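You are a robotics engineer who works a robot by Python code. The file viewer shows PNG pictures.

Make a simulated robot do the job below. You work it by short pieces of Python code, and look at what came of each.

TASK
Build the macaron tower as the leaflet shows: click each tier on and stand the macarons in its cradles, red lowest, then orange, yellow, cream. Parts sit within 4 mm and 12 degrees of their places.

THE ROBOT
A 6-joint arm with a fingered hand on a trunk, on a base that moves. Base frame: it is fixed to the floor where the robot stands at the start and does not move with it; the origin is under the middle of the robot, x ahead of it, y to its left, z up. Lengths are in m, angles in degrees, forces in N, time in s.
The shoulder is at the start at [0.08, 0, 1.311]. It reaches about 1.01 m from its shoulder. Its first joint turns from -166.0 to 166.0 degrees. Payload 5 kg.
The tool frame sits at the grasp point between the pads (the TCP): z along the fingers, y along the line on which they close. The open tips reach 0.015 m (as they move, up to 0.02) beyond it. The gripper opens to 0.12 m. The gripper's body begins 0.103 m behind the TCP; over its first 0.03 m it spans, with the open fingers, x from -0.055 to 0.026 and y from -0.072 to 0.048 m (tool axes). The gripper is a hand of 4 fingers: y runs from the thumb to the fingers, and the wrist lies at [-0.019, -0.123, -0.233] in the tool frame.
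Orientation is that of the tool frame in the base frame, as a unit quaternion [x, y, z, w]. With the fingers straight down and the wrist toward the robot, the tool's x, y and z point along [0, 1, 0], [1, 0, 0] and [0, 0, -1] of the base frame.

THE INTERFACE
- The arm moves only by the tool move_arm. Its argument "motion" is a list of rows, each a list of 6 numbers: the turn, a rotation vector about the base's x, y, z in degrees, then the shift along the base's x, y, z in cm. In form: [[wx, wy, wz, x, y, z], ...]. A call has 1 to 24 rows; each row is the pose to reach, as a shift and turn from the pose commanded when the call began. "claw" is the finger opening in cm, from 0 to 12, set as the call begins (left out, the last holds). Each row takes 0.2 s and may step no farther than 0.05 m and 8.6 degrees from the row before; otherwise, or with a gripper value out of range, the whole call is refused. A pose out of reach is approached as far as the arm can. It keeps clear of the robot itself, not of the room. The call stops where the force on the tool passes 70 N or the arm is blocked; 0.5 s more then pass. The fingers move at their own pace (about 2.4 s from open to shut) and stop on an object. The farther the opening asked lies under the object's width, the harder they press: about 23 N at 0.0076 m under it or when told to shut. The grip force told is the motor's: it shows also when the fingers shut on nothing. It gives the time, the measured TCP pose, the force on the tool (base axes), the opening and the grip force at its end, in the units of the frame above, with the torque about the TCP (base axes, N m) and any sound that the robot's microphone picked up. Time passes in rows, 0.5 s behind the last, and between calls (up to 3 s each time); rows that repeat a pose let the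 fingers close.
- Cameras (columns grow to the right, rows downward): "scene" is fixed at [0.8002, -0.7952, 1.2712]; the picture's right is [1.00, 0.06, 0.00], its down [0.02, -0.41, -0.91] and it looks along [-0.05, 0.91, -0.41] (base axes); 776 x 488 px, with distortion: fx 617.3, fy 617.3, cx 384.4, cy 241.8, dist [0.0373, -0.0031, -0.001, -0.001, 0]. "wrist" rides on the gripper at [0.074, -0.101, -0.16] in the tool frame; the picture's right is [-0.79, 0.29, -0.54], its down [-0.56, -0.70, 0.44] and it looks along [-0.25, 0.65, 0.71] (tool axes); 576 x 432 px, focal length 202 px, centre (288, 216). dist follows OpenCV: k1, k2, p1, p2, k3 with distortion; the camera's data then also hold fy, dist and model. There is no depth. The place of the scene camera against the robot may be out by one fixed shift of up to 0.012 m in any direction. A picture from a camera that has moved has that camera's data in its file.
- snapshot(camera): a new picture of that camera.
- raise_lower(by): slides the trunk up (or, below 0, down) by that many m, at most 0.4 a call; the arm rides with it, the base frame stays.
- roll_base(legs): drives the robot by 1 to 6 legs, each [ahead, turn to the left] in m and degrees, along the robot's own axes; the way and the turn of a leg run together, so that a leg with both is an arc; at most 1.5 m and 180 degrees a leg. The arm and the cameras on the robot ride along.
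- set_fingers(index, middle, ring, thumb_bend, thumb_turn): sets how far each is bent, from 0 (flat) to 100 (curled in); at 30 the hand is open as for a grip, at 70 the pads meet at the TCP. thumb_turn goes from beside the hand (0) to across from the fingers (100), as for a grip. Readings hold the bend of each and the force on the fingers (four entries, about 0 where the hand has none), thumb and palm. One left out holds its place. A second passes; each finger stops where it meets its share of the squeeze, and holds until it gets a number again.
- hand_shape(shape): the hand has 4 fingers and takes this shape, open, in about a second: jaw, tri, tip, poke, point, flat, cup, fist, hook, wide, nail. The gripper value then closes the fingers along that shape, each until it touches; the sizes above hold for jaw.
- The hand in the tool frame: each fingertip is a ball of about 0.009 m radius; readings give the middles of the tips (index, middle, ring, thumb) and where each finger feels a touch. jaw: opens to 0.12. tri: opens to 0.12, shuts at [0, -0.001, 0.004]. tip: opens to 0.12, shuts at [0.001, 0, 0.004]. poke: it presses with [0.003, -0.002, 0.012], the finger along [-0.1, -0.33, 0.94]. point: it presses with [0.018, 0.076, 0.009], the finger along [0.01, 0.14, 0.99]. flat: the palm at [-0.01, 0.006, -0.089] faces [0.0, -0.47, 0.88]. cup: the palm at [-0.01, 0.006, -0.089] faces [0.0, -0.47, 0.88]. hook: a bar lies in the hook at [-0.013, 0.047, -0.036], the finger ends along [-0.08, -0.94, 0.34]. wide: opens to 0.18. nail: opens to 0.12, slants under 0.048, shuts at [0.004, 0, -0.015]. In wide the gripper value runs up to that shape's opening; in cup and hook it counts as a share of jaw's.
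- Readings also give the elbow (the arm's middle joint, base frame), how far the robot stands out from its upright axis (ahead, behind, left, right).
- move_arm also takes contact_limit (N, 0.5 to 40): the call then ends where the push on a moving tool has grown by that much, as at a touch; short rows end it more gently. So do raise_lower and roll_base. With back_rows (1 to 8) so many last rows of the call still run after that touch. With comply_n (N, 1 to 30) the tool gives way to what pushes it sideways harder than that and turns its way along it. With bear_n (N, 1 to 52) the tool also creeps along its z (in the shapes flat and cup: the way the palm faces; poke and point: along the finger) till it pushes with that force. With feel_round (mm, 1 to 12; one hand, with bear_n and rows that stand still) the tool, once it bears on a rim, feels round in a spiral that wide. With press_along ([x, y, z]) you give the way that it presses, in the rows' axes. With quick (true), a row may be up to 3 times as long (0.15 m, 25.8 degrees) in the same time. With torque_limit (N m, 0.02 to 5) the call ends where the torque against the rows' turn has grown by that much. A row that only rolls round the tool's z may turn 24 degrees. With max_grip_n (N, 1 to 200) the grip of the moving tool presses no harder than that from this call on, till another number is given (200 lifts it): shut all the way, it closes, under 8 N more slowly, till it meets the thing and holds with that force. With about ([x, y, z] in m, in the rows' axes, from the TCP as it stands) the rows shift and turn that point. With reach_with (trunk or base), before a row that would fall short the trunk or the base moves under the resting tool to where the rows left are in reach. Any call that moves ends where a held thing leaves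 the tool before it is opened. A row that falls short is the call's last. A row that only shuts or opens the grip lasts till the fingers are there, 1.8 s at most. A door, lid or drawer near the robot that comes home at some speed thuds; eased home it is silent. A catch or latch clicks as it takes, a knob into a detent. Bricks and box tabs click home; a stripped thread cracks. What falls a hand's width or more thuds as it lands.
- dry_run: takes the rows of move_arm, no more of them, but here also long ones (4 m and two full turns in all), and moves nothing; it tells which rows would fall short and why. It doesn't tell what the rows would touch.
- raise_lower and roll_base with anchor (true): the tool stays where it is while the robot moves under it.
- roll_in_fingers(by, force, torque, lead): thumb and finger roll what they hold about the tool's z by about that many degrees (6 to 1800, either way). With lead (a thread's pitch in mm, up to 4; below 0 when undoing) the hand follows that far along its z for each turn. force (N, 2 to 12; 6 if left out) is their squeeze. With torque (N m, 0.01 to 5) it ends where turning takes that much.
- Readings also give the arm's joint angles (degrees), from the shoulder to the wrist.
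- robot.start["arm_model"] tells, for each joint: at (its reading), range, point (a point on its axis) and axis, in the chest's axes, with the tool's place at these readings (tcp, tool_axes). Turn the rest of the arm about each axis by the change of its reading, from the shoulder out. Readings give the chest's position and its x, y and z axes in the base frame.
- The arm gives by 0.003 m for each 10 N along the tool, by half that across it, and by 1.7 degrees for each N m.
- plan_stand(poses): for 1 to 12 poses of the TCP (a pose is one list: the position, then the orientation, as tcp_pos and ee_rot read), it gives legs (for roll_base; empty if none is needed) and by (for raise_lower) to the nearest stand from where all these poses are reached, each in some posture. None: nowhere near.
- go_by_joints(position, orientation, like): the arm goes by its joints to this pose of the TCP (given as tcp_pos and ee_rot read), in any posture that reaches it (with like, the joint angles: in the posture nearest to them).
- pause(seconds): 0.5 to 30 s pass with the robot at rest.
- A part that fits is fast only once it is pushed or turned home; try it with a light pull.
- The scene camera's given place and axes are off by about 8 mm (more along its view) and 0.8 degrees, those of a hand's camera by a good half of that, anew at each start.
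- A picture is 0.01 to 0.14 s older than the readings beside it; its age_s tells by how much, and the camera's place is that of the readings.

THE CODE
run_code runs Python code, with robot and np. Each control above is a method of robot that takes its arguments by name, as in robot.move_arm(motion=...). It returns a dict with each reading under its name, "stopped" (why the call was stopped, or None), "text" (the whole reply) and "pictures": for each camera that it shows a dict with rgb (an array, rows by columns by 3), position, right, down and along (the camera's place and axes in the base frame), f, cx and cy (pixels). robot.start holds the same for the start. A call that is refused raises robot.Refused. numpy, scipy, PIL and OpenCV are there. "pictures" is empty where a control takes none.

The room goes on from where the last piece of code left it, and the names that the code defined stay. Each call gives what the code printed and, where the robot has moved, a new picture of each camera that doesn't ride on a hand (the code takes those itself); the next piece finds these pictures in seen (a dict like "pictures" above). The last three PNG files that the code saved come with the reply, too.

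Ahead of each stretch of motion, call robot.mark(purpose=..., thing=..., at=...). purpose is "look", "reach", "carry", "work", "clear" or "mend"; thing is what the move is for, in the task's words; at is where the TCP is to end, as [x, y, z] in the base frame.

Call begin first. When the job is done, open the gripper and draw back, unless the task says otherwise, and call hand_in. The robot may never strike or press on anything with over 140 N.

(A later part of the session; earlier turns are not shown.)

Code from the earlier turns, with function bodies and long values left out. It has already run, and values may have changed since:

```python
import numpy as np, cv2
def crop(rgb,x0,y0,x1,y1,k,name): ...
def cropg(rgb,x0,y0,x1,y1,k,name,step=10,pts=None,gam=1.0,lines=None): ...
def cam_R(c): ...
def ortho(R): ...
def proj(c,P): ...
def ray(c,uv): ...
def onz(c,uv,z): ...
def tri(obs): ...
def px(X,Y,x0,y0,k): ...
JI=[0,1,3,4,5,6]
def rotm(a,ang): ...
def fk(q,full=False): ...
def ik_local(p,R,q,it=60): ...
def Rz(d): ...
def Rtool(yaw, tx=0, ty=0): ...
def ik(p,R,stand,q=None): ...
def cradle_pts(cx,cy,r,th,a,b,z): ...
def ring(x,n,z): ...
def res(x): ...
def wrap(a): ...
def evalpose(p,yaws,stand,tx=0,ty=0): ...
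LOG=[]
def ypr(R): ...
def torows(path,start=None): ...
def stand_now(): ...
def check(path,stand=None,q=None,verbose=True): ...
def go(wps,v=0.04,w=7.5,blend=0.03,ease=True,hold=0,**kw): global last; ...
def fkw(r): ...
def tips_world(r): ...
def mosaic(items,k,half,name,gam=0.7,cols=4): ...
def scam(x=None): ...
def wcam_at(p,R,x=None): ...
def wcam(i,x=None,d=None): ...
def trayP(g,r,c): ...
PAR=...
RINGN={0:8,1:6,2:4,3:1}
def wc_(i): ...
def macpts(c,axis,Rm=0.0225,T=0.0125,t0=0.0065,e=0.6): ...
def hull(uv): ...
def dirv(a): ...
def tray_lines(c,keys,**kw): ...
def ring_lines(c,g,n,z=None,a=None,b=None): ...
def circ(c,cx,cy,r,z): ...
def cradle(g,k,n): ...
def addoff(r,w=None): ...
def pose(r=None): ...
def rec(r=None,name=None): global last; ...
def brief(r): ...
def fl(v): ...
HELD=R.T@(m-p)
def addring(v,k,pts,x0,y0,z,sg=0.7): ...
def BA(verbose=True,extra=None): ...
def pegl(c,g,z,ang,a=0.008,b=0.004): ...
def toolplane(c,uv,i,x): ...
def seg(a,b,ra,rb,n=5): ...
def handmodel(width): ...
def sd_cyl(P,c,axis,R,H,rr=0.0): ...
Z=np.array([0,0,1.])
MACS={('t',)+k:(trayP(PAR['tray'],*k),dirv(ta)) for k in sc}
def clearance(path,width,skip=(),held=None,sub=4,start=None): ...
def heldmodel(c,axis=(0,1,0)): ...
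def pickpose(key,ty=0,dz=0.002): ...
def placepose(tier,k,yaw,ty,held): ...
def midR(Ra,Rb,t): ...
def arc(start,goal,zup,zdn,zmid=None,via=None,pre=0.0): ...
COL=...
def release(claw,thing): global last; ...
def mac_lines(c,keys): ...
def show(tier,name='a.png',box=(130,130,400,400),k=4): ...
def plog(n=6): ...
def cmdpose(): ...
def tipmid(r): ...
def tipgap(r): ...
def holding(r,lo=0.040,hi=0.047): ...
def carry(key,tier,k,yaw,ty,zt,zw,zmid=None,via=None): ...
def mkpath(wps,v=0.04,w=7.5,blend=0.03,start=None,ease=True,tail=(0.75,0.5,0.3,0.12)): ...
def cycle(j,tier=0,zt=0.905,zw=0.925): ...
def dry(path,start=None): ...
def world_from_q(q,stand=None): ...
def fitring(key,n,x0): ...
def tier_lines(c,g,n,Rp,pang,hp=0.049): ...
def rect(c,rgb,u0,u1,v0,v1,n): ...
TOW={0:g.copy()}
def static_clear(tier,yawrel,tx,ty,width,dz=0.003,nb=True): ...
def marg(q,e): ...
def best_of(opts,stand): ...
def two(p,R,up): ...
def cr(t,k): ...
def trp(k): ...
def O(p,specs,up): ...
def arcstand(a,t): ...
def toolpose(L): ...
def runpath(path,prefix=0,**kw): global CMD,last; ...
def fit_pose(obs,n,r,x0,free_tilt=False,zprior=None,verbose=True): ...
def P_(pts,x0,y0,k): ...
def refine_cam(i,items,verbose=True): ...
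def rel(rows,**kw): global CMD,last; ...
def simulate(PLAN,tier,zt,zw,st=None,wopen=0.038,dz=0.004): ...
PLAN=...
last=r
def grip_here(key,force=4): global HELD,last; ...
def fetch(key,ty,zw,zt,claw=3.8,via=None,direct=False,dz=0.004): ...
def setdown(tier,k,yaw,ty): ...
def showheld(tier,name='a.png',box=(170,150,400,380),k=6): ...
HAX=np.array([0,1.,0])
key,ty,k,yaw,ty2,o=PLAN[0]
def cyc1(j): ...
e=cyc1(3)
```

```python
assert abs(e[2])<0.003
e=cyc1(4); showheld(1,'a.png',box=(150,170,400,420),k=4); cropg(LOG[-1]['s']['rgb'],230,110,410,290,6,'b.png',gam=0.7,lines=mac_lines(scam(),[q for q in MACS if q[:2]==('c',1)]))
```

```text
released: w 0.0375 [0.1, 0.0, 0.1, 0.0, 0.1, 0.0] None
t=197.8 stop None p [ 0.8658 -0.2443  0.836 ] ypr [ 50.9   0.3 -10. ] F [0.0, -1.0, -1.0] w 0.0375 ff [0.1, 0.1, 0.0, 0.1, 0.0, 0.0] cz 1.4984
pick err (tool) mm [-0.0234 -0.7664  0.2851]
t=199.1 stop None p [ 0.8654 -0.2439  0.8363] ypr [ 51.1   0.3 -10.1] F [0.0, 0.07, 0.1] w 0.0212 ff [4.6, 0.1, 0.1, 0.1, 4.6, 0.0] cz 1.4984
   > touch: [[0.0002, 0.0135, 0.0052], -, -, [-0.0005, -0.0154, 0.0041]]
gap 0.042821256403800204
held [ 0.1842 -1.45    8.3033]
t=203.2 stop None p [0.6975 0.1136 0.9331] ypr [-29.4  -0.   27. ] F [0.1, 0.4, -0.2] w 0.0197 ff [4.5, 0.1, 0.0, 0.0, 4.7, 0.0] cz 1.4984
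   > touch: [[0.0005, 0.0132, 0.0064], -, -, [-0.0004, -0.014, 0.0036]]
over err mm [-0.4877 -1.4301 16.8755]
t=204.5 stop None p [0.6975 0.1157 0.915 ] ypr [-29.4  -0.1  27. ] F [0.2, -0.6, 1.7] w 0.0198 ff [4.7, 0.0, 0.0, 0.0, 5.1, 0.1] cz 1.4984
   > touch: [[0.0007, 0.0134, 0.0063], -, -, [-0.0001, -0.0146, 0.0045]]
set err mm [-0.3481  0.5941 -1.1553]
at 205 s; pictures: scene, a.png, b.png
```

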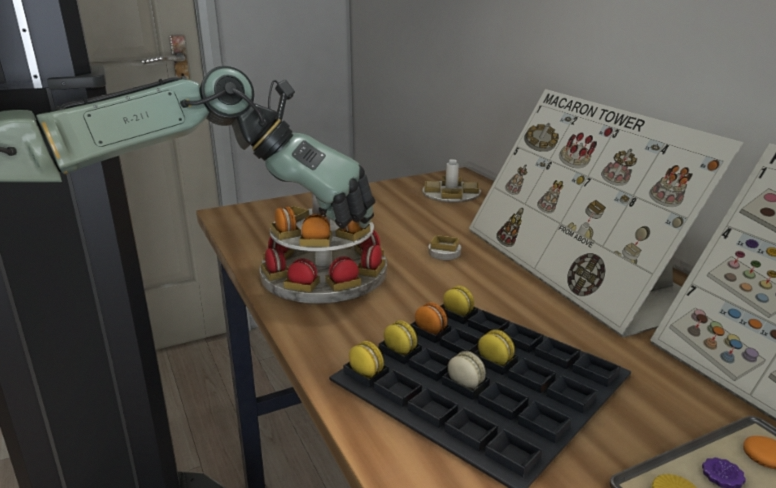

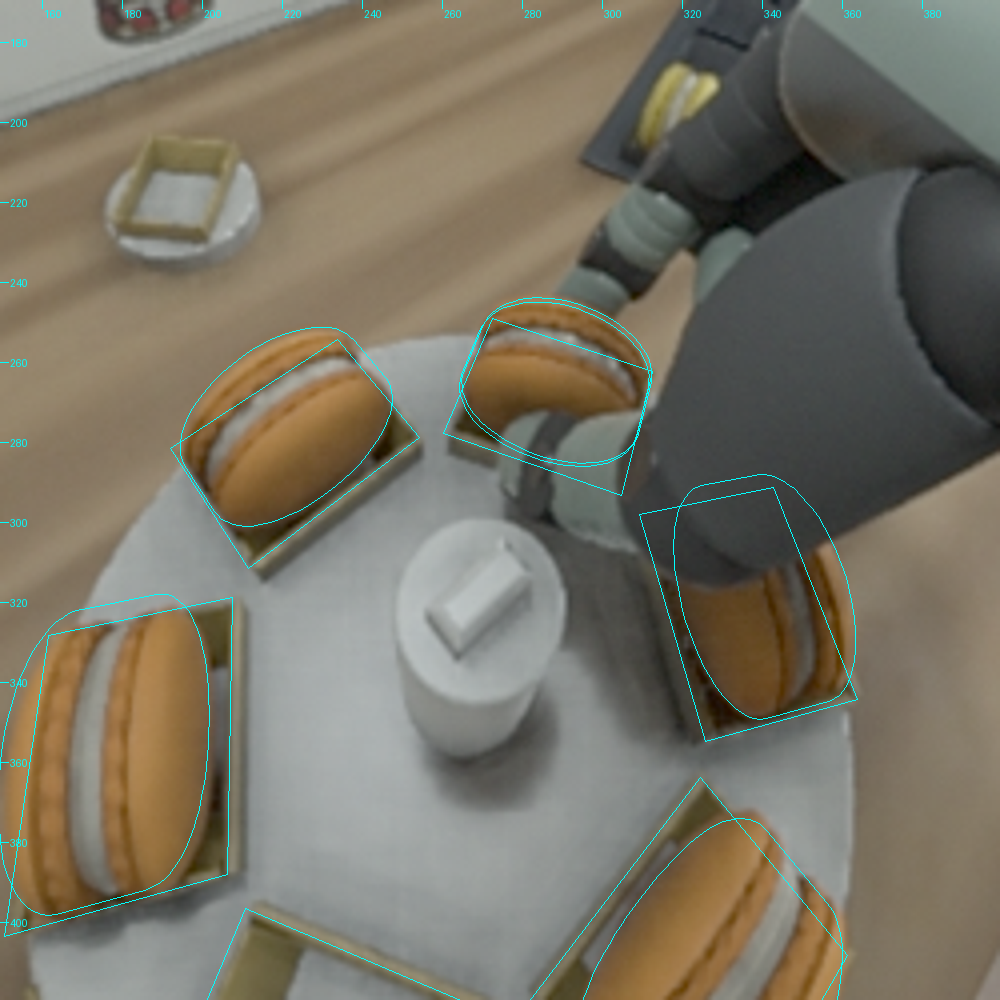

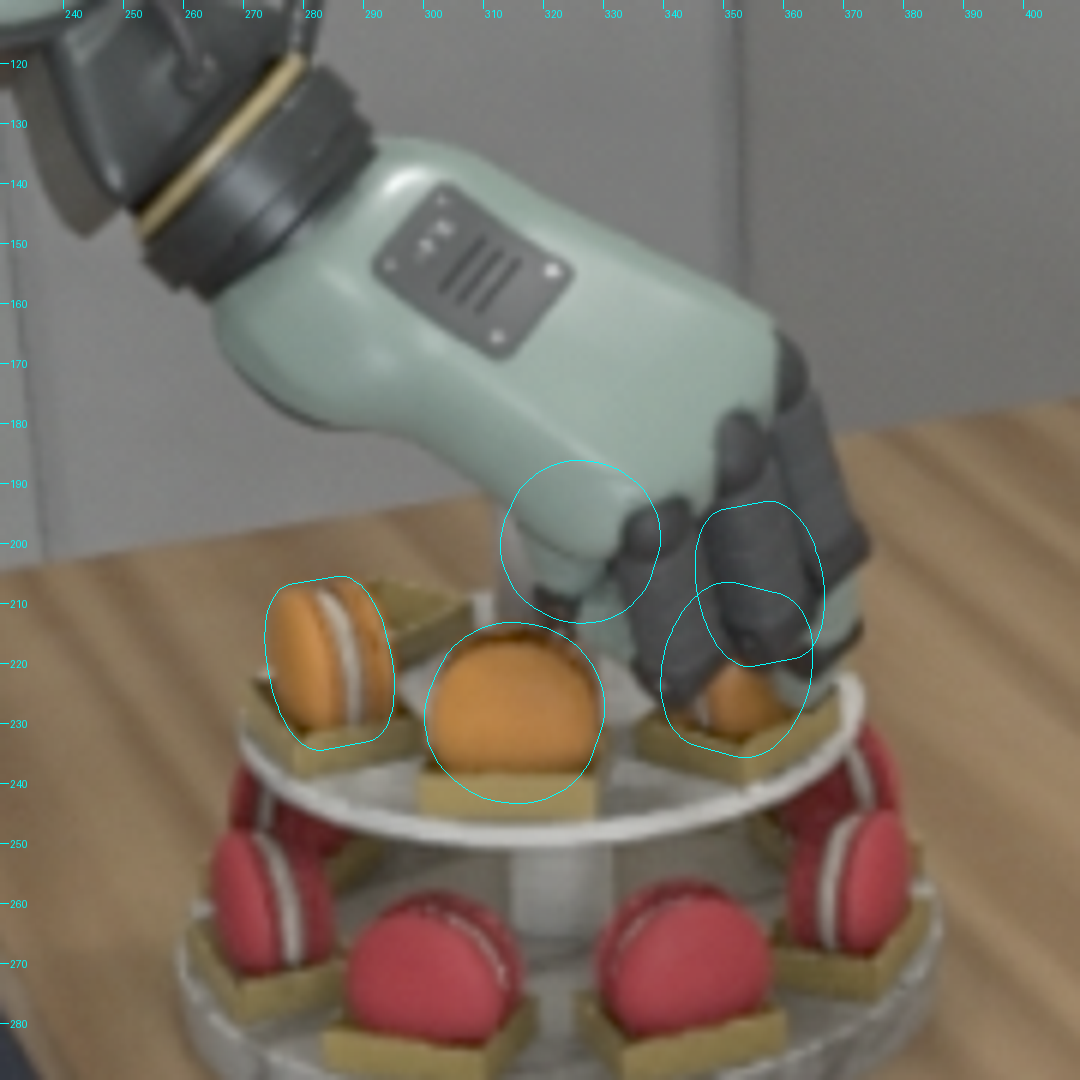

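```python
assert abs(e[2])<0.003
PLAN[5]=((2,0),-10,2,150,-35,dict(via=[0.71,0.17,1.0],zw=1.0))
simulate(PLAN[5:],1,0.91,0.99)
key,ty,k,yaw,ty2,o=PLAN[5]
release(3.9,'orange macaron'); assert max(last['finger forces'])<1
fetch(key,ty,0.99,0.91,claw=3.9); carry(key,1,k,yaw,ty2,0.91,o['zw'],via=o['via'])
showheld(1,'a.png',box=(120,150,400,400),k=4); cropg(LOG[-1]['s']['rgb'],200,110,410,290,6,'b.png',gam=0.7,lines=mac_lines(scam(),[q for q in MACS if q[:2]==('c',1)]))
```

```text
(2, 0) reach rows 18 marg 23.6 err 0.0000 ez 1.09 [('post1', 4.4), (('c', 1, 5), 4.5), (('t', 2, 0), 5.2)] None
   -> 2 rows 21 marg 5.8 err 0.0000 ez 1.09 [('post1', 9.3), (('c', 1, 3), 12.5), (('t', 3, 0), 12.9)] (('t', 3, 0), 12.9) None
released: w 0.0383 [0.0, 0.1, 0.0, 0.0, 0.0, 0.1] None
t=210.1 stop None p [ 0.8232 -0.0379  0.8365] ypr [50.7  0.1 -9.8] F [1.5, 0.3, 0.1] w 0.0382 ff [0.0, 0.0, 0.0, 0.1, 0.1, 0.0] cz 1.4984
pick err (tool) mm [ 0.7355  0.2711 -0.3476]
t=211.4 stop None p [ 0.8235 -0.037   0.8366] ypr [50.7  0.1 -9.8] F [-0.04, -0.33, -0.06] w 0.021 ff [4.6, 0.0, 0.0, 0.1, 4.6, 0.0] cz 1.4984
   > touch: [[0.0013, 0.013, 0.0053], -, -, [-0.0001, -0.0157, 0.0037]]
gap 0.04281460031344448
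held [-0.3793 -1.      8.7623]
t=215.8 stop None p [0.5858 0.178  0.9328] ypr [150.5  -0.2 -35. ] F [-0.4, 0.2, -0.6] w 0.0197 ff [4.6, 0.0, 0.1, 0.1, 4.6, 0.1] cz 1.4984
   > touch: [[0.001, 0.0127, 0.0052], -, -, [0.0, -0.0145, 0.0031]]
over err mm [ 0.8867  0.3184 16.9635]
at 216 s; pictures: scene, a.png, b.png
```

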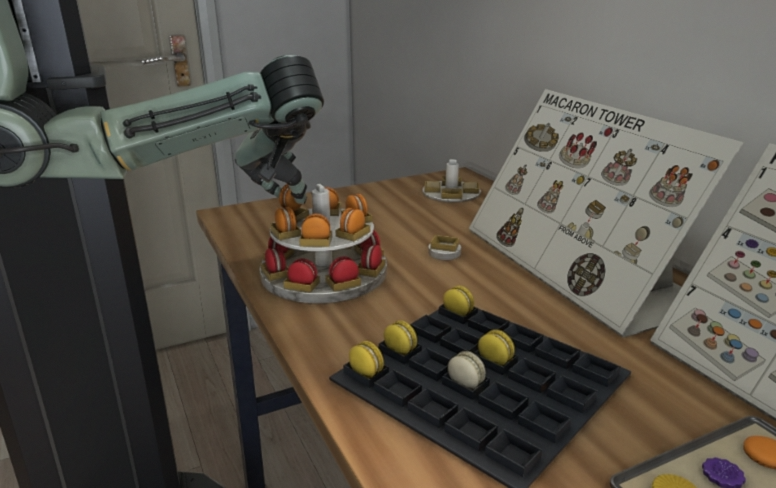

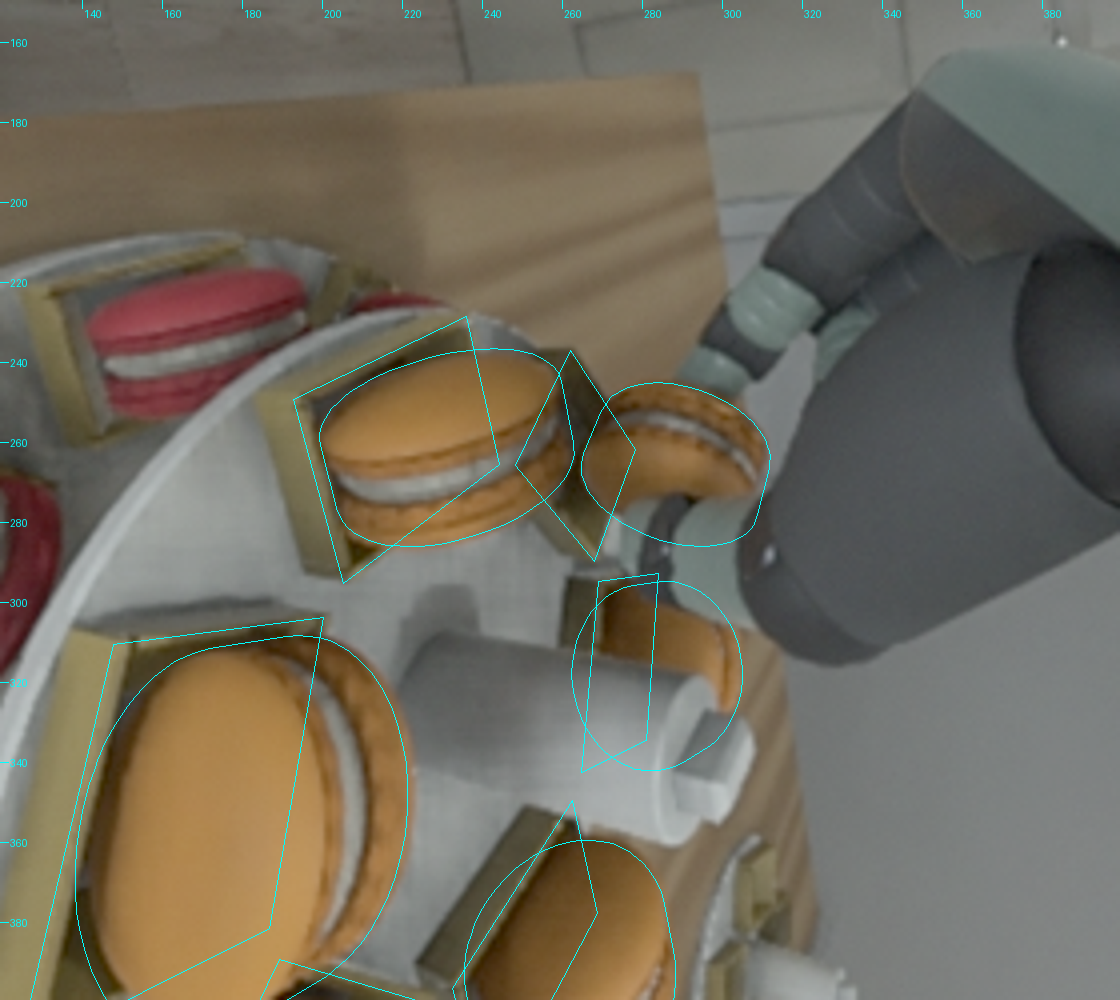

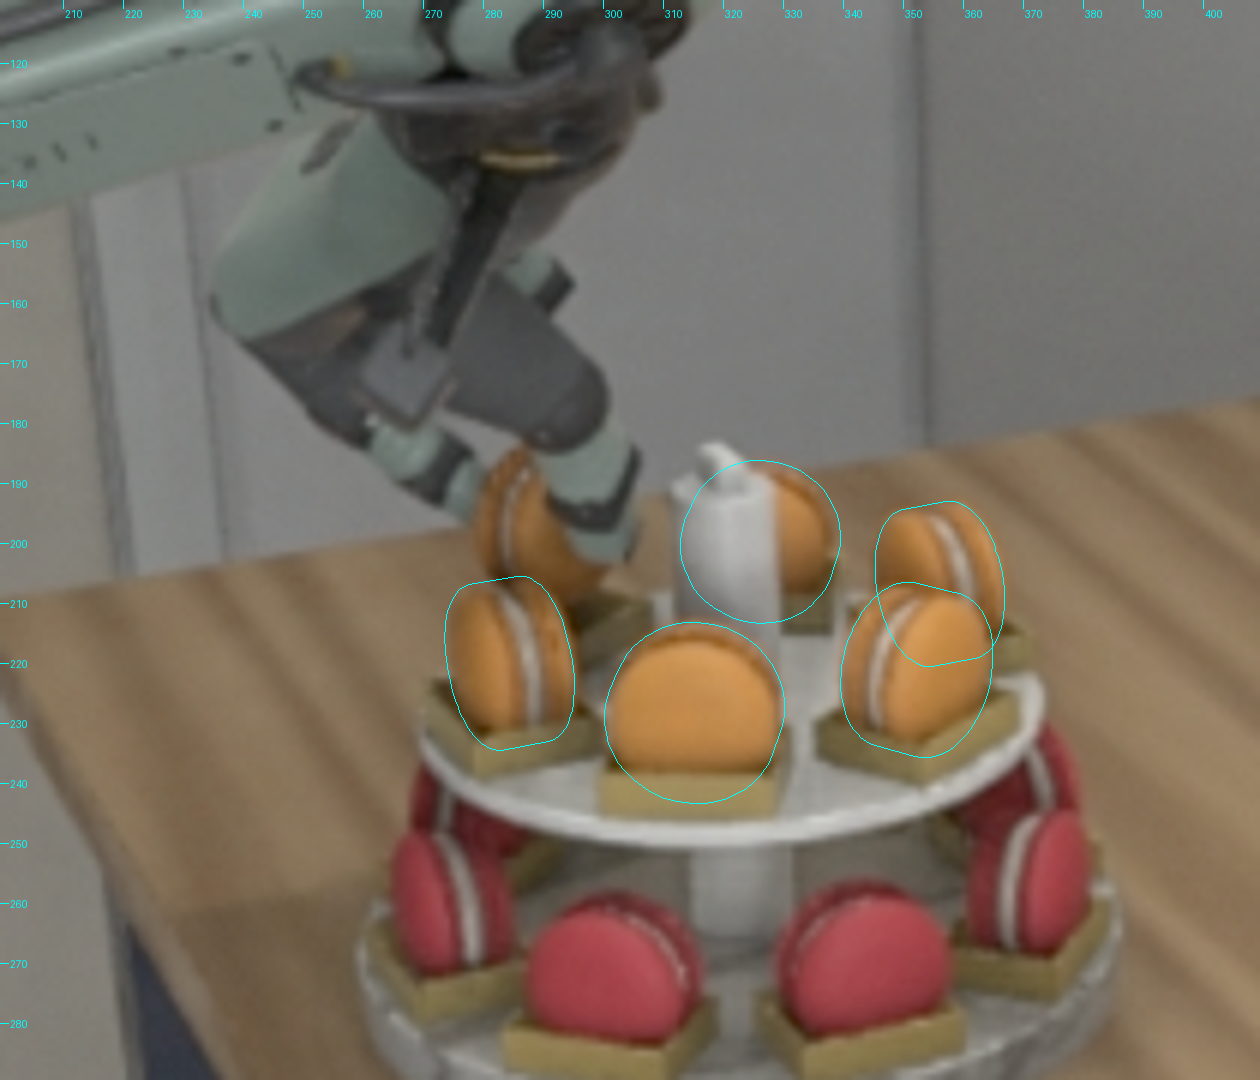

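```python
e=setdown(1,k,yaw,ty2); assert abs(e[2])<0.003
g2=PAR['ring2']; st=stand_now()
def armclear(pts,top=0.958):
    P=np.array(seg(pts[1],pts[2],0.075,0.085,8)+seg(pts[2],pts[4],0.085,0.065,8)+seg(pts[4],pts[5],0.065,0.06,3))
    c=np.r_[TOW[0][:2],0]
    return min((sd_cyl(P[:,:3],c+[0,0,0.865],Z,0.107,0.067)-P[:,3]).min(),(sd_cyl(P[:,:3],c+[0,0,0.8],Z,0.014,top-0.8)-P[:,3]).min())
for yaw_,tx in ((52,-8),(52,-12),(60,-12),(60,-15),(70,-15)):
    out=[]
    for z in (1.18,1.21,1.24,1.27):
        q,e_,pts=ik(np.r_[g2[:2],0.843],Rtool(yaw_,tx),(*st[:3],z)); out.append((z,round(e_,4),int(q[3]),int(q[5]),round(float(armclear(pts)),3)))
    print(yaw_,tx,out)
    for z in (1.42,1.46,1.52):
        qq=[ik(np.r_[TOW[0][:2],h],Rtool(yaw_-59.4,tx),(*st[:3],z)) for h in (0.99,1.03)]
        print('     place',z,[(round(float(marg(q,e_)),1),np.round(q[JI]).astype(int).tolist()) for q,e_,_ in qq])
```

```text
t=217.4 stop stopped in row 5: the force on the tool changed by as much as was asked; the commanded pose now lies on the row's line, as far along as the tool got p [0.5848 0.1775 0.9152] ypr [150.4  -0.3 -34.9] F [0.0, -1.0, 0.9] w 0.0197 ff [4.7, 0.1, 0.1, 0.0, 4.8, 0.1] cz 1.4984
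   > touch: [[0.0007, 0.0133, 0.0047], -, -, [-0.0001, -0.0153, 0.0044]]
   > stopped in row 5: the force on the tool changed by as much as was asked; the commanded pose now lies on the row's line, as far along as the tool got
set err mm [-0.1175 -0.2124 -0.6243]
52 -8 [(1.18, np.float64(0.0), 32, -53, 0.029), (1.21, np.float64(0.0001), 27, -48, 0.058), (1.24, np.float64(0.0001), 12, -38, 0.101), (1.27, np.float64(0.0084), 2, -29, 0.126)]
     place 1.42 [(14.2, [-114, -2, 133, -37, -100, 41]), (8.8, [-114, 2, 137, -38, -106, 36])]
     place 1.46 [(18.6, [-114, -5, 128, -37, -94, 45]), (14.2, [-114, -2, 133, -37, -100, 41])]
     place 1.52 [(26.2, [-114, -9, 121, -37, -85, 52]), (21.0, [-114, -7, 126, -37, -91, 47])]
52 -12 [(1.18, np.float64(0.0), 41, -53, -0.004), (1.21, np.float64(0.0001), 37, -48, 0.023), (1.24, np.float64(0.0), 31, -43, 0.051), (1.27, np.float64(0.0), 21, -35, 0.082)]
     place 1.42 [(14.3, [-117, -4, 133, -41, -96, 43]), (10.2, [-117, 0, 137, -42, -102, 38])]
     place 1.46 [(18.9, [-117, -7, 128, -41, -91, 48]), (14.3, [-117, -4, 133, -41, -96, 43])]
     place 1.52 [(26.8, [-117, -10, 120, -41, -82, 55]), (21.4, [-117, -8, 126, -41, -88, 50])]
60 -12 [(1.18, np.float64(0.0), 36, -52, 0.011), (1.21, np.float64(0.0), 31, -47, 0.033), (1.24, np.float64(0.0), 23, -41, 0.063), (1.27, np.float64(0.0047), 6, -30, 0.106)]
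     place 1.42 [(11.8, [-113, -7, 135, -35, -91, 36]), (7.7, [-113, -3, 139, -35, -98, 31])]
     place 1.46 [(16.6, [-113, -10, 130, -35, -85, 41]), (11.8, [-113, -7, 135, -35, -91, 36])]
     place 1.52 [(24.6, [-113, -13, 122, -36, -76, 47]), (19.1, [-113, -11, 128, -35, -82, 43])]
60 -15 [(1.18, np.float64(0.0001), 42, -51, -0.01), (1.21, np.float64(0.0), 37, -47, 0.015), (1.24, np.float64(0.0), 31, -42, 0.038), (1.27, np.float64(0.0001), 21, -34, 0.074)]
     place 1.42 [(12.0, [-115, -8, 135, -37, -88, 38]), (7.6, [-115, -5, 139, -38, -94, 33])]
     place 1.46 [(16.9, [-115, -11, 130, -38, -82, 43]), (12.0, [-115, -8, 135, -37, -88, 38])]
     place 1.52 [(24.0, [-115, -14, 122, -39, -73, 50]), (19.5, [-115, -12, 128, -38, -79, 45])]
70 -15 [(1.18, np.float64(0.0), 31, -51, 0.011), (1.21, np.float64(0.0001), 24, -46, 0.039), (1.24, np.float64(0.003), 14, -39, 0.076), (1.27, np.float64(0.015), 6, -33, 0.097)]
     place 1.42 [(9.5, [-110, -11, 138, -27, -81, 28]), (5.0, [-110, -7, 142, -27, -89, 24])]
     place 1.46 [(14.5, [-110, -14, 132, -28, -74, 32]), (9.5, [-110, -11, 138, -27, -81, 28])]
     place 1.52 [(21.3, [-110, -17, 124, -30, -64, 37]), (17.2, [-110, -15, 130, -29, -71, 34])]
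at 217 s; pictures: scene
```

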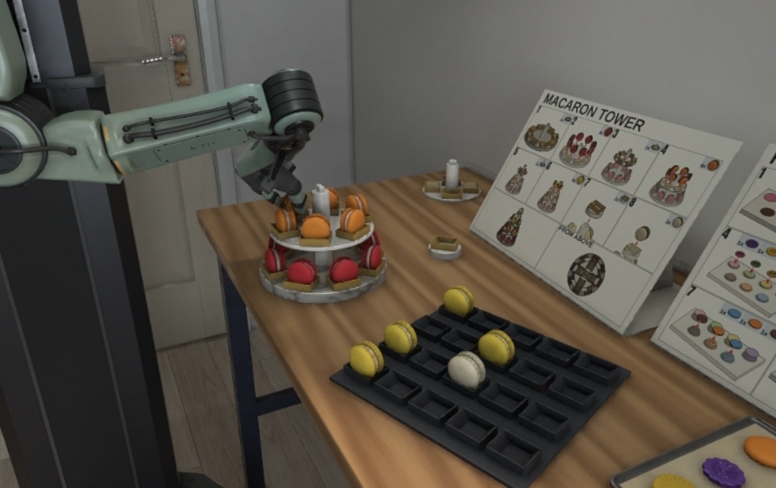

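```python
release(3.9,'orange macaron'); assert max(last['finger forces'])<1
p,R=pose(); R3=Rtool(52,-10); hov=np.r_[g2[:2],1.105]
path=mkpath([(np.r_[p[:2],1.01],R),(hov,R3)],blend=0.035,tail=(0.7,0.4,0.15)); check(path); print(clearance(path,0.039,skip=['pl1']))
robot.mark(purpose='reach',thing='third tier',at=fl(np.r_[g2[:2],0.847]))
r=runpath(path); rec(r,'T3 high')
r=robot.hand_shape(shape='tri'); last=r; brief(r); s,w=rec(r,'T3 high tri'); plog(1)
c=wcam(len(LOG)-1)
cropg(w['rgb'],140,200,330,390,7,'a.png',gam=0.7,lines=tier_lines(c,g2,4,0.068,np.degrees(g2[3])))
cropg(s['rgb'],240,160,410,310,8,'b.png',gam=0.7,lines=mac_lines(scam(),[q for q in MACS if q[0]=='c']))
print(armclear(ik(np.r_[g2[:2],0.847],R3,(*stand_now()[:3],1.24),last['joint angles'])[2]))
```

```text
released: w 0.0388 [0.0, 0.0, 0.0, 0.1, 0.0, 0.1] None
rows 18 margin 4.6 elbow z 1.090 err 0.0001 max dq 11.9 q [-110.   63.   27.    6.  -44.   -9.]
[(('c', 1, 2), 4.9), ('post1', 6.5), ('peg1', 13.2)]
t=223.3 stop None p [0.8783 0.5723 1.1031] ypr [51.9 -9.5 -0.1] F [0.0, 0.5, -0.7] w 0.0385 ff [0.0, 0.0, 0.0, 0.1, 0.1, 0.0] cz 1.4984
t=224.2 stop None p [0.879  0.573  1.1042] ypr [51.9 -9.6 -0.2] F [0.5, 0.0, 1.4] w 0.1097 ff [0.0, 0.0, 0.0, 0.1, 0.2, 0.0] cz 1.4984
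77 T3 high tri est [0.879  0.5731 1.1041] fk [0.8785 0.5725 1.1048] | cam-fk [-0.   1.4 -1.5] tcp-fk [ 0.3  0.4 -1. ] [52.01 -9.49 -0.14] [51.94 -9.69 -0.11] [-110.0, 63.8, 0.0, 26.1, 6.2, -43.5, -8.7]
0.06588441592426865
at 224 s; pictures: scene, a.png, b.png
```

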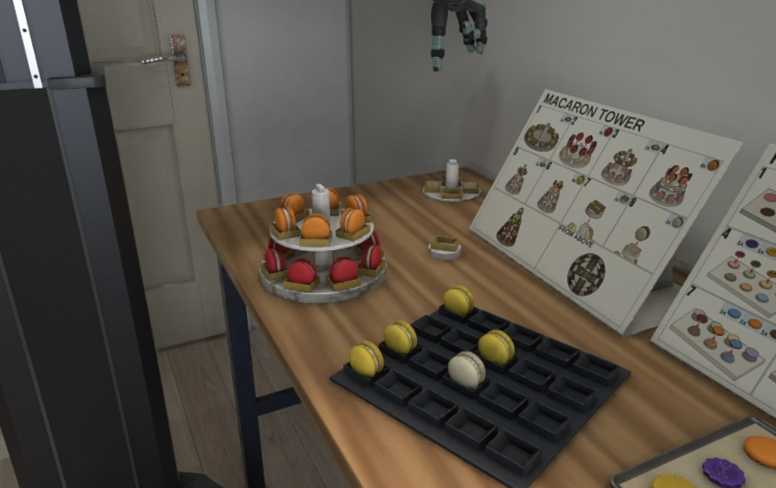

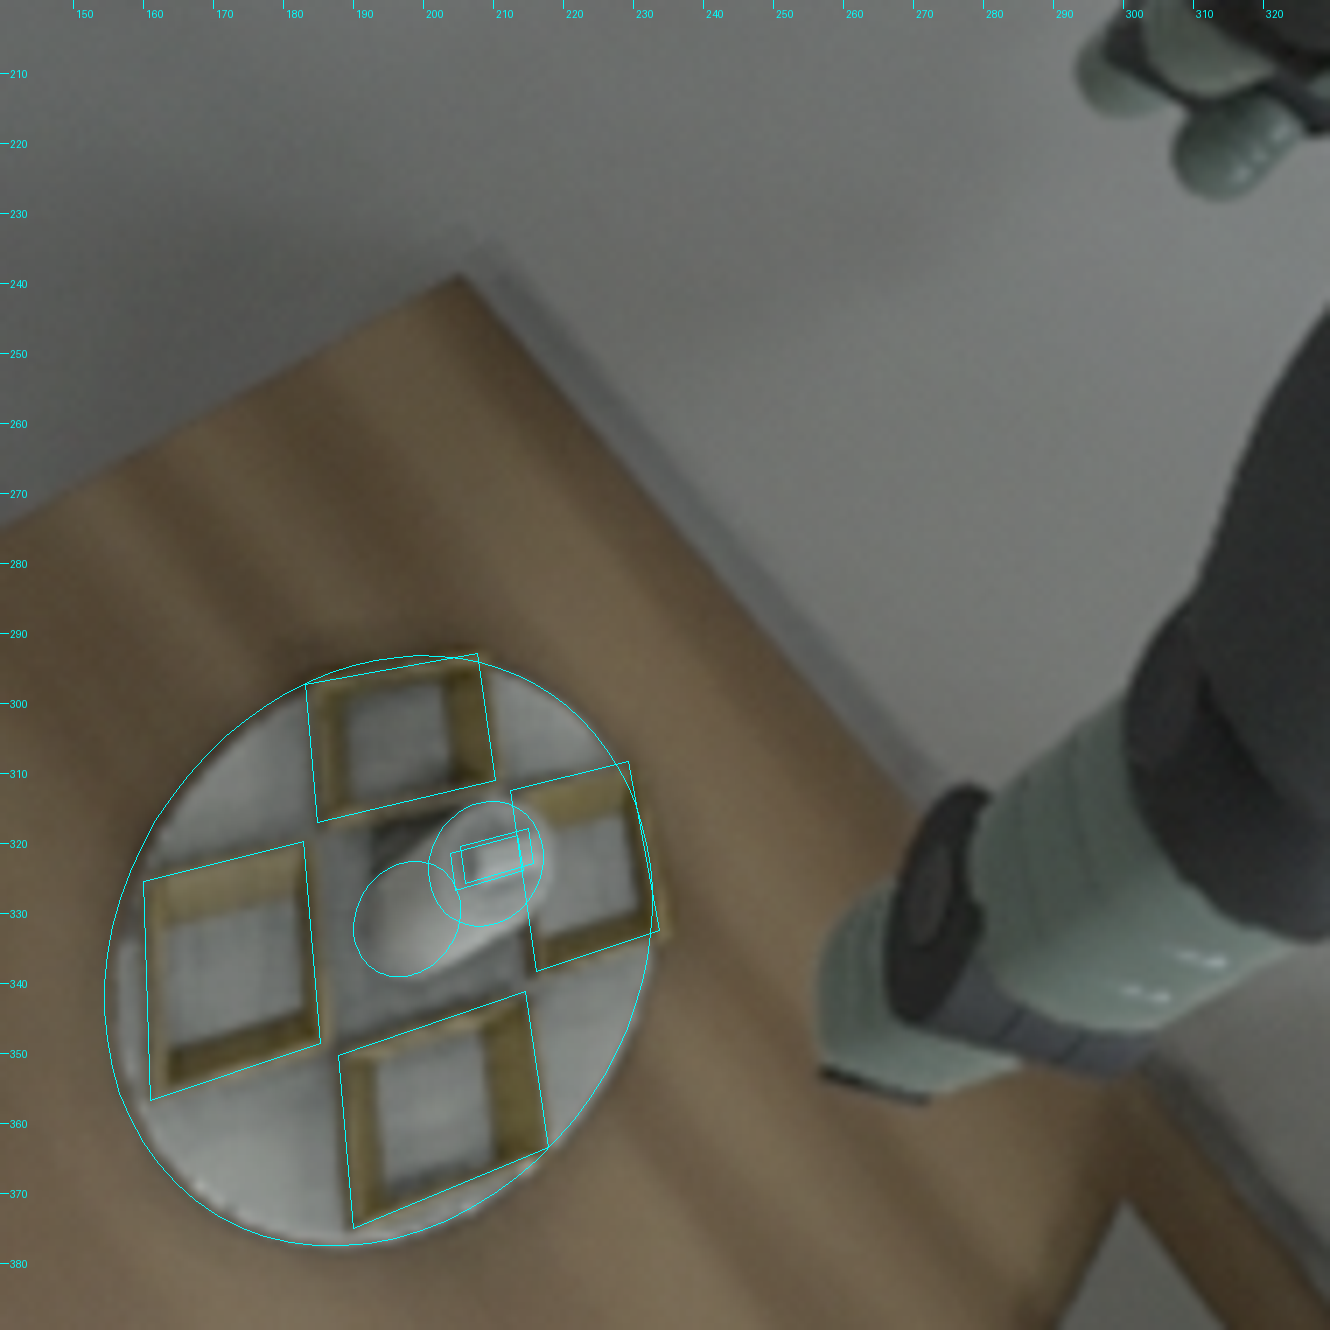

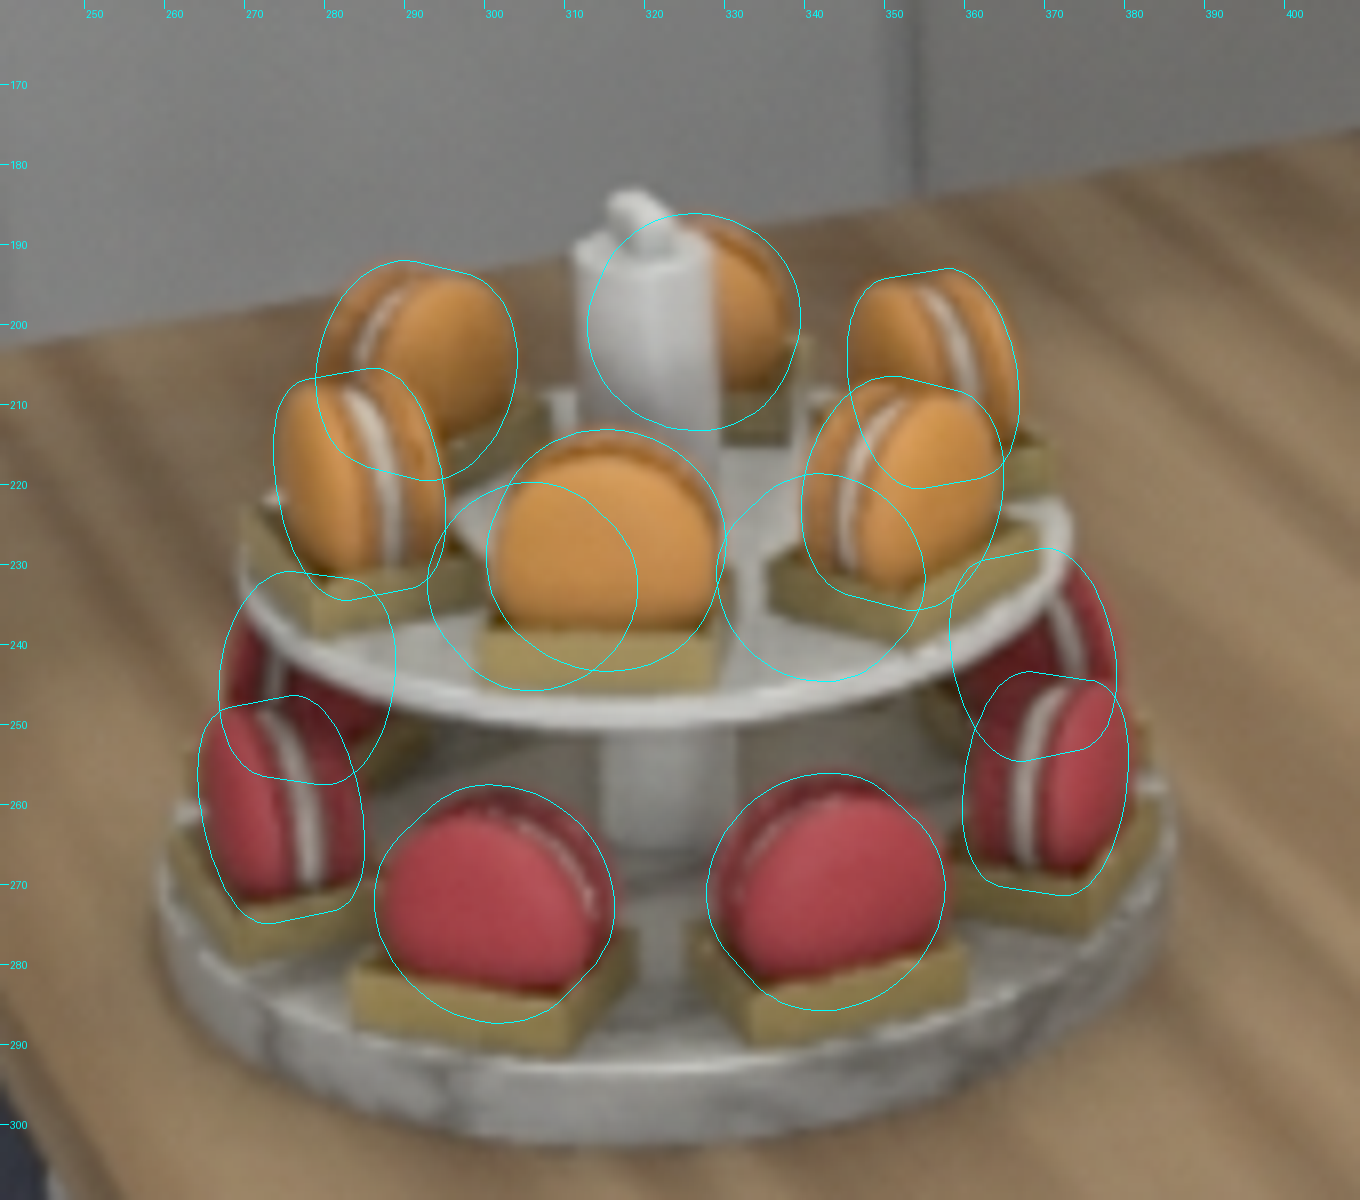

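```python
r=robot.raise_lower(by=-0.253); last=r; CMD=None; brief(r); s,w=rec(r,'at T3'); plog(1); print(r['fingertips'])
c=wcam(len(LOG)-1)
cropg(w['rgb'],190,200,370,380,8,'a.png',gam=0.6,lines=tier_lines(c,g2,4,0.068,np.degrees(g2[3])))
```

```text
t=229.8 stop None p [0.8779 0.5742 0.8503] ypr [52.  -9.6 -0.2] F [-0.2, -0.2, 0.9] w 0.1135 ff [0.1, 0.1, 0.0, 0.0, 0.0, 0.1] cz 1.2446
78 at T3      est [0.8779 0.5741 0.8503] fk [0.8773 0.5737 0.851 ] | cam-fk [ 0.5 -0.3 -0.9] tcp-fk [ 1.9 -0.9 -0.3] [52.11 -9.49 -0.16] [52.08 -9.6  -0.18] [-110.1, 64.1, 0.0, 25.5, 6.2, -43.3, -8.8]
[[0.0107, 0.069, 0.004], [-0.0109, 0.0688, 0.0045], [-0.032, -0.0076, -0.0655], [-0.0001, -0.0691, 0.0025]]
at 230 s; pictures: scene, a.png
```

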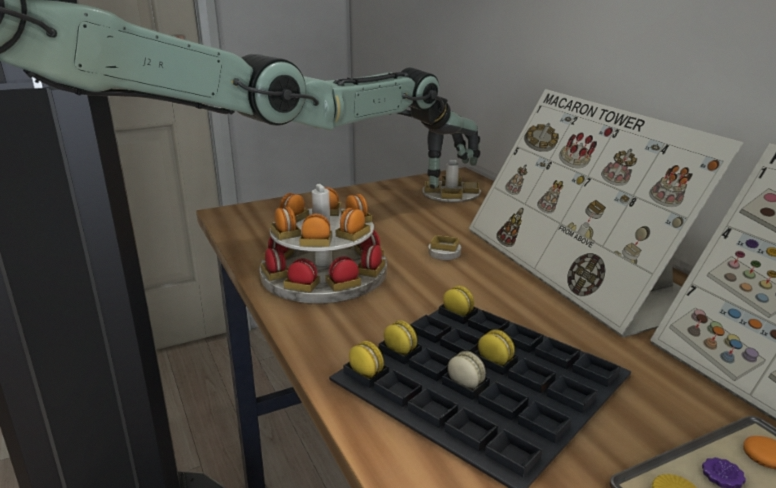

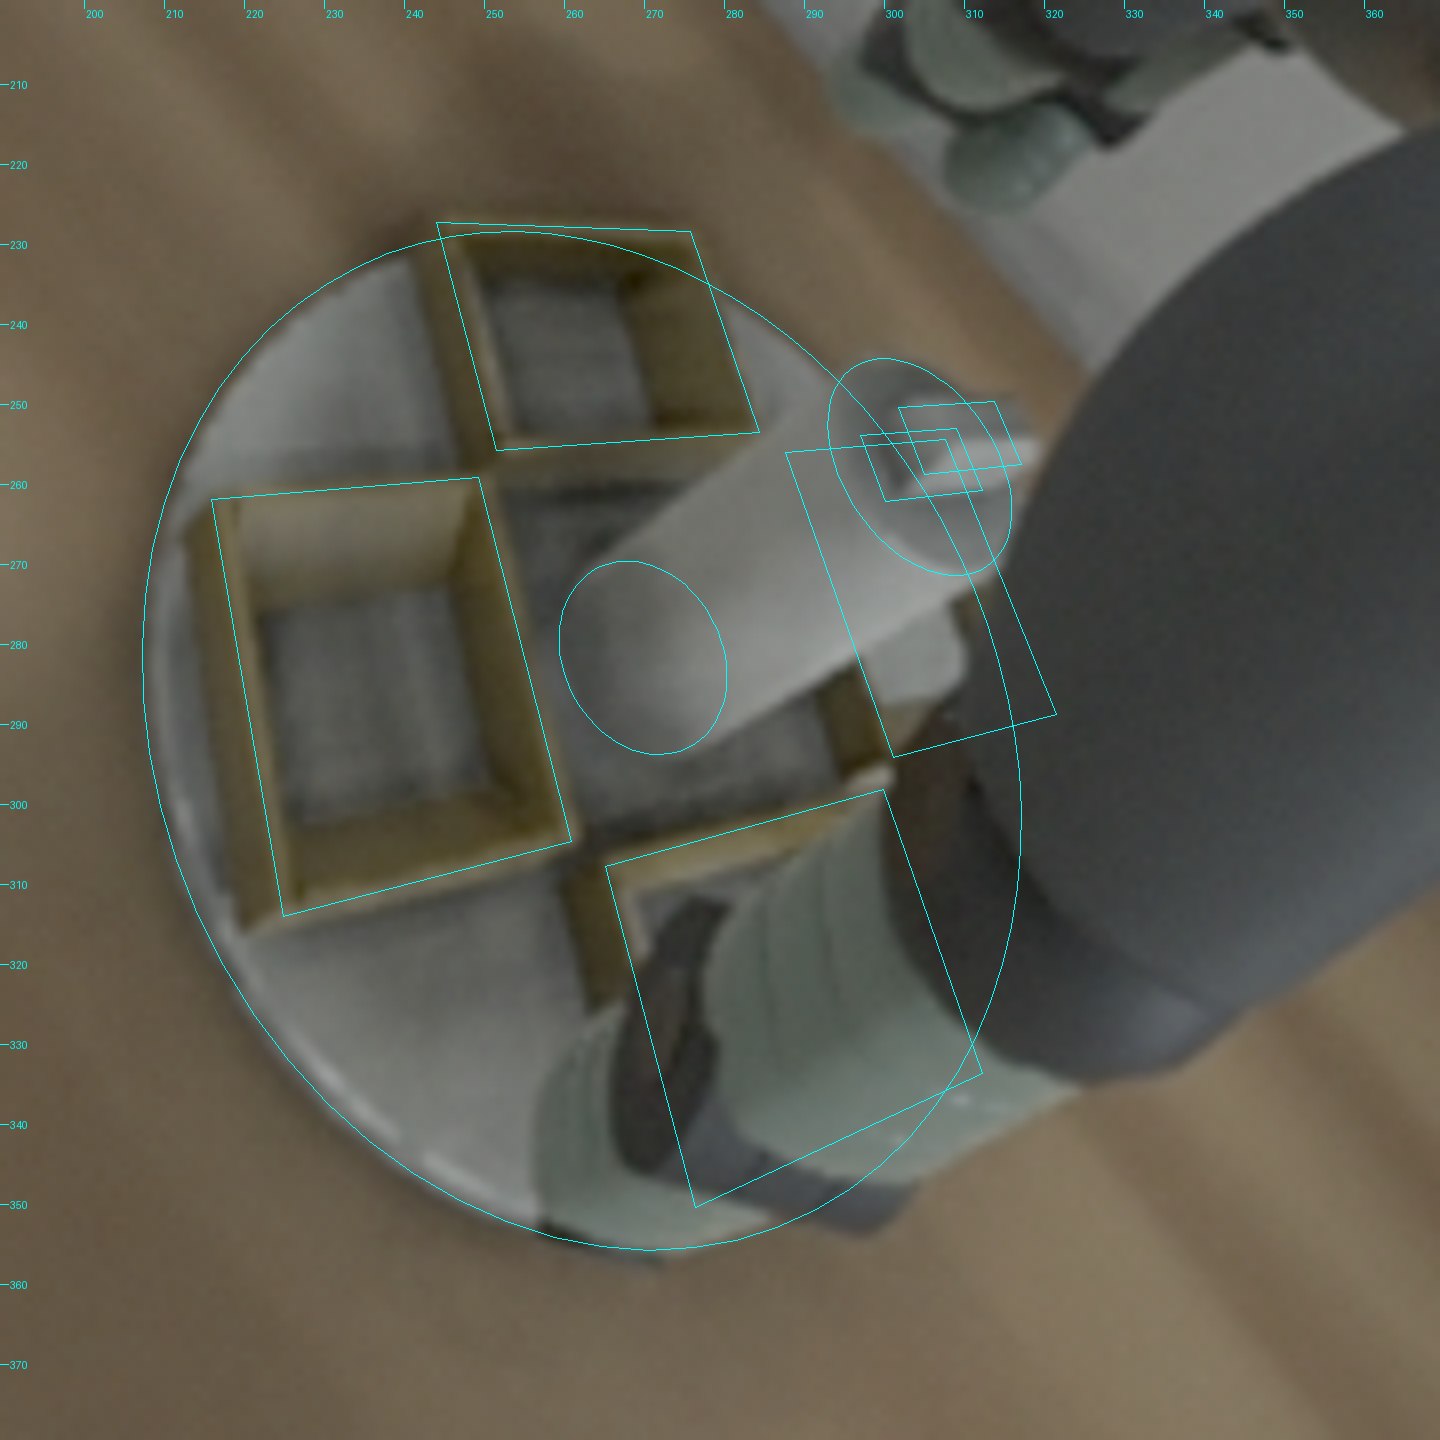

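```python
r=rel([(0.04,-0.12,-0.15),(0.06,-0.22,-0.3)]+[(0.06,-0.22,-0.3)]*9,claw=0,max_grip_n=15); s,w=rec(r,'grip T3'); print(r['fingertips'])
c=wcam(len(LOG)-1)
cropg(w['rgb'],190,200,370,380,8,'a.png',gam=0.6,lines=tier_lines(c,g2,4,0.068,np.degrees(g2[3]),hp=0.052))
```

```text
t=234.7 stop None p [0.8793 0.5714 0.8465] ypr [52.  -9.6 -0.2] F [0.1, -0.05, 0.05] w 0.0535 ff [0.1, 0.0, 0.0, 0.0, 0.1, 0.0] cz 1.2446
[[0.0112, 0.0397, 0.0052], [-0.0121, 0.0305, 0.0054], [-0.032, -0.0076, -0.0655], [-0.0004, -0.0354, 0.0048]]
at 235 s; pictures: scene, a.png
```

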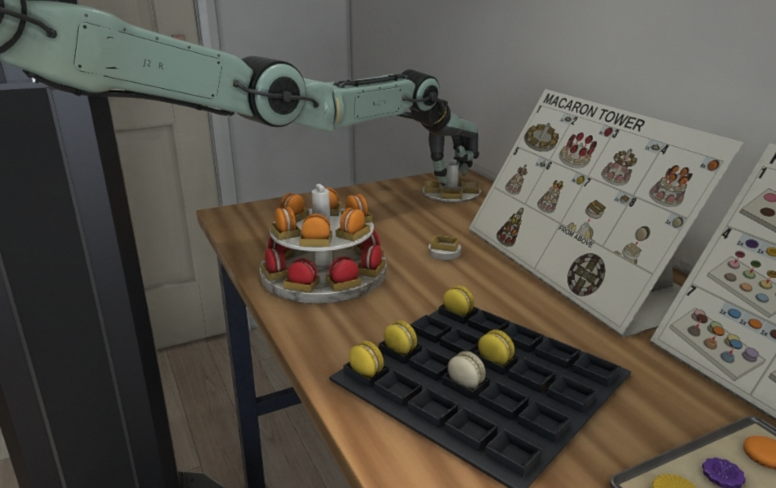

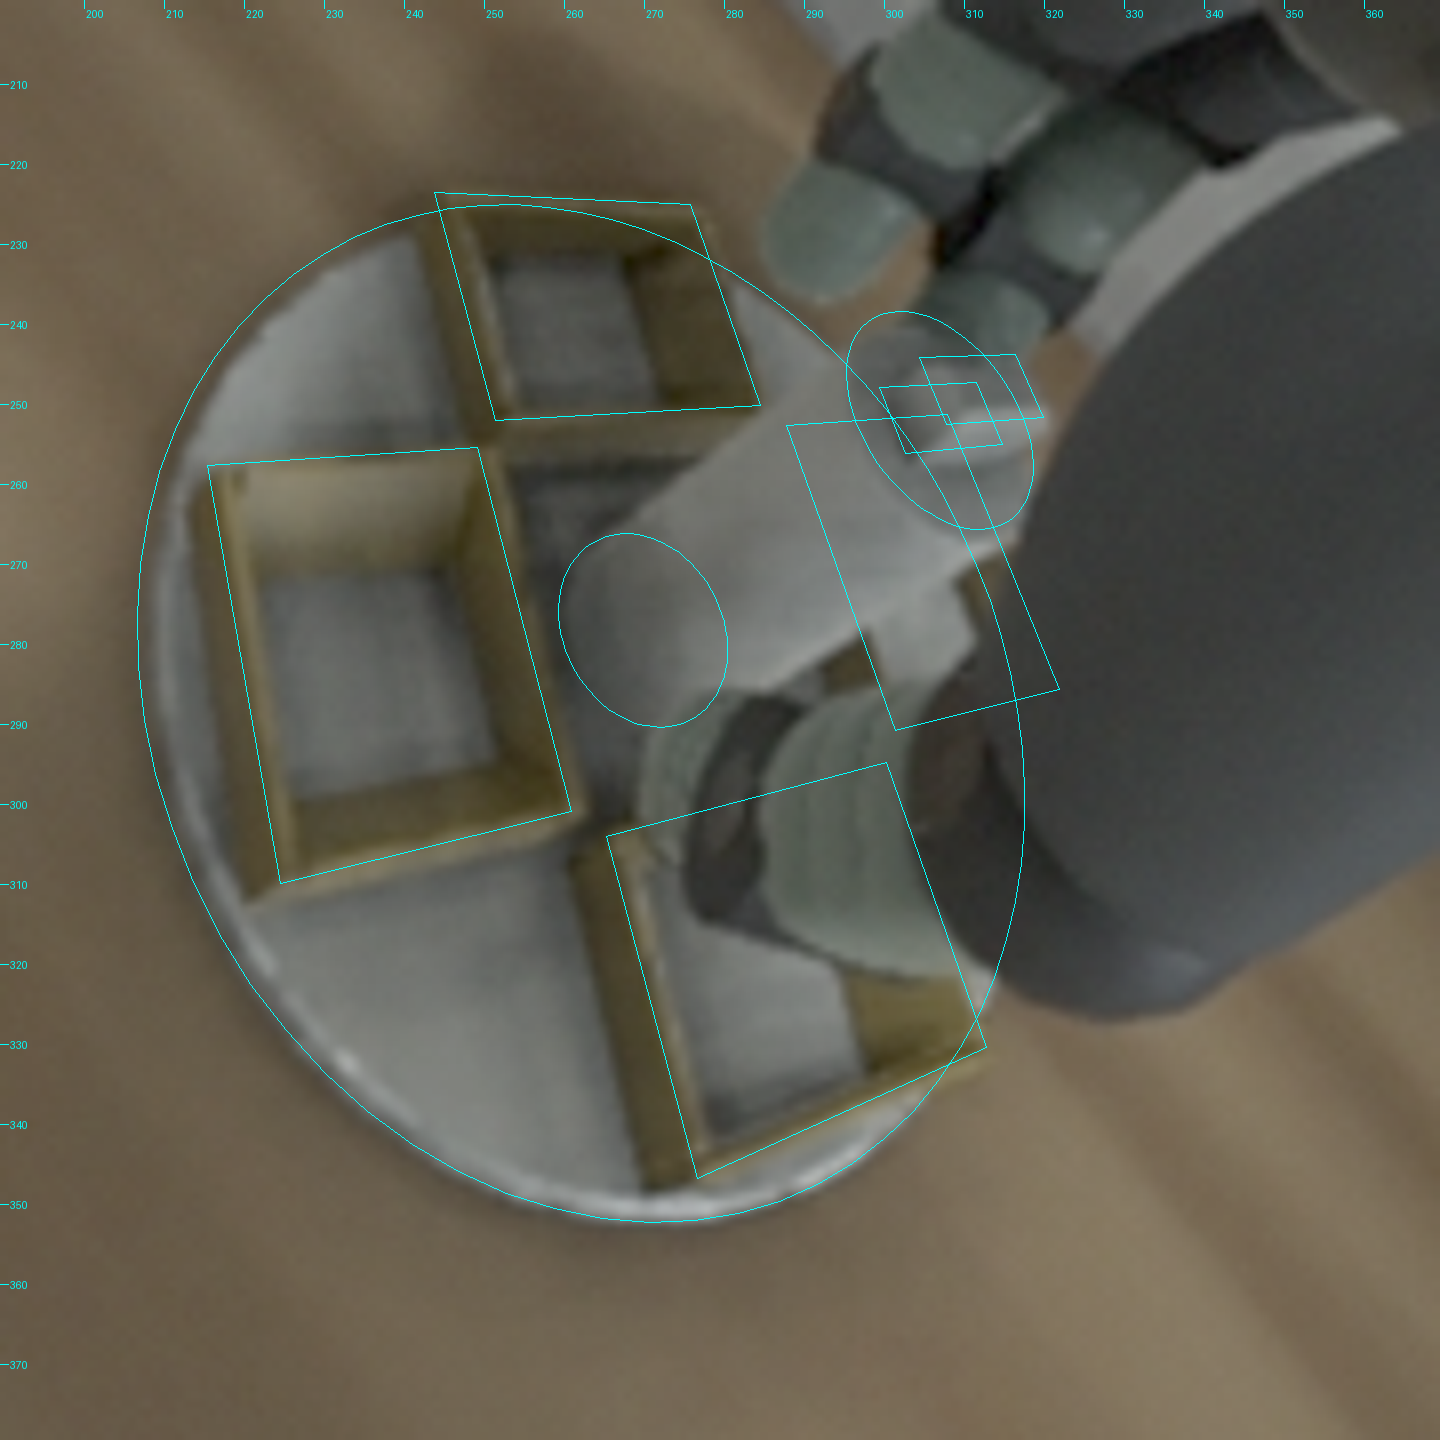

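```python
r=rel([(0,0,0)],claw=0); s,w=rec(r,'grip T3b'); print(r['fingertips'])
c=wcam(len(LOG)-1)
cropg(w['rgb'],190,200,370,380,8,'a.png',gam=0.6,lines=tier_lines(c,g2,4,0.068,np.degrees(g2[3]),hp=0.052))
```

```text
t=236.3 stop None p [0.8793 0.5713 0.8467] ypr [52.  -9.6 -0.2] F [0.3, -0.1, 0.39] w 0.0215 ff [3.3, 2.1, 0.0, 0.0, 6.1, 0.0] cz 1.2446
   > touch: [[0.008, 0.0098, 0.0038], [-0.0074, 0.0109, 0.0031], -, [-0.0004, -0.0153, 0.0037]]
[[0.0112, 0.0159, 0.0051], [-0.0127, 0.0169, 0.0038], [-0.0323, -0.0076, -0.0679], [0.0, -0.023, 0.0031]]
at 236 s; pictures: scene, a.png
```

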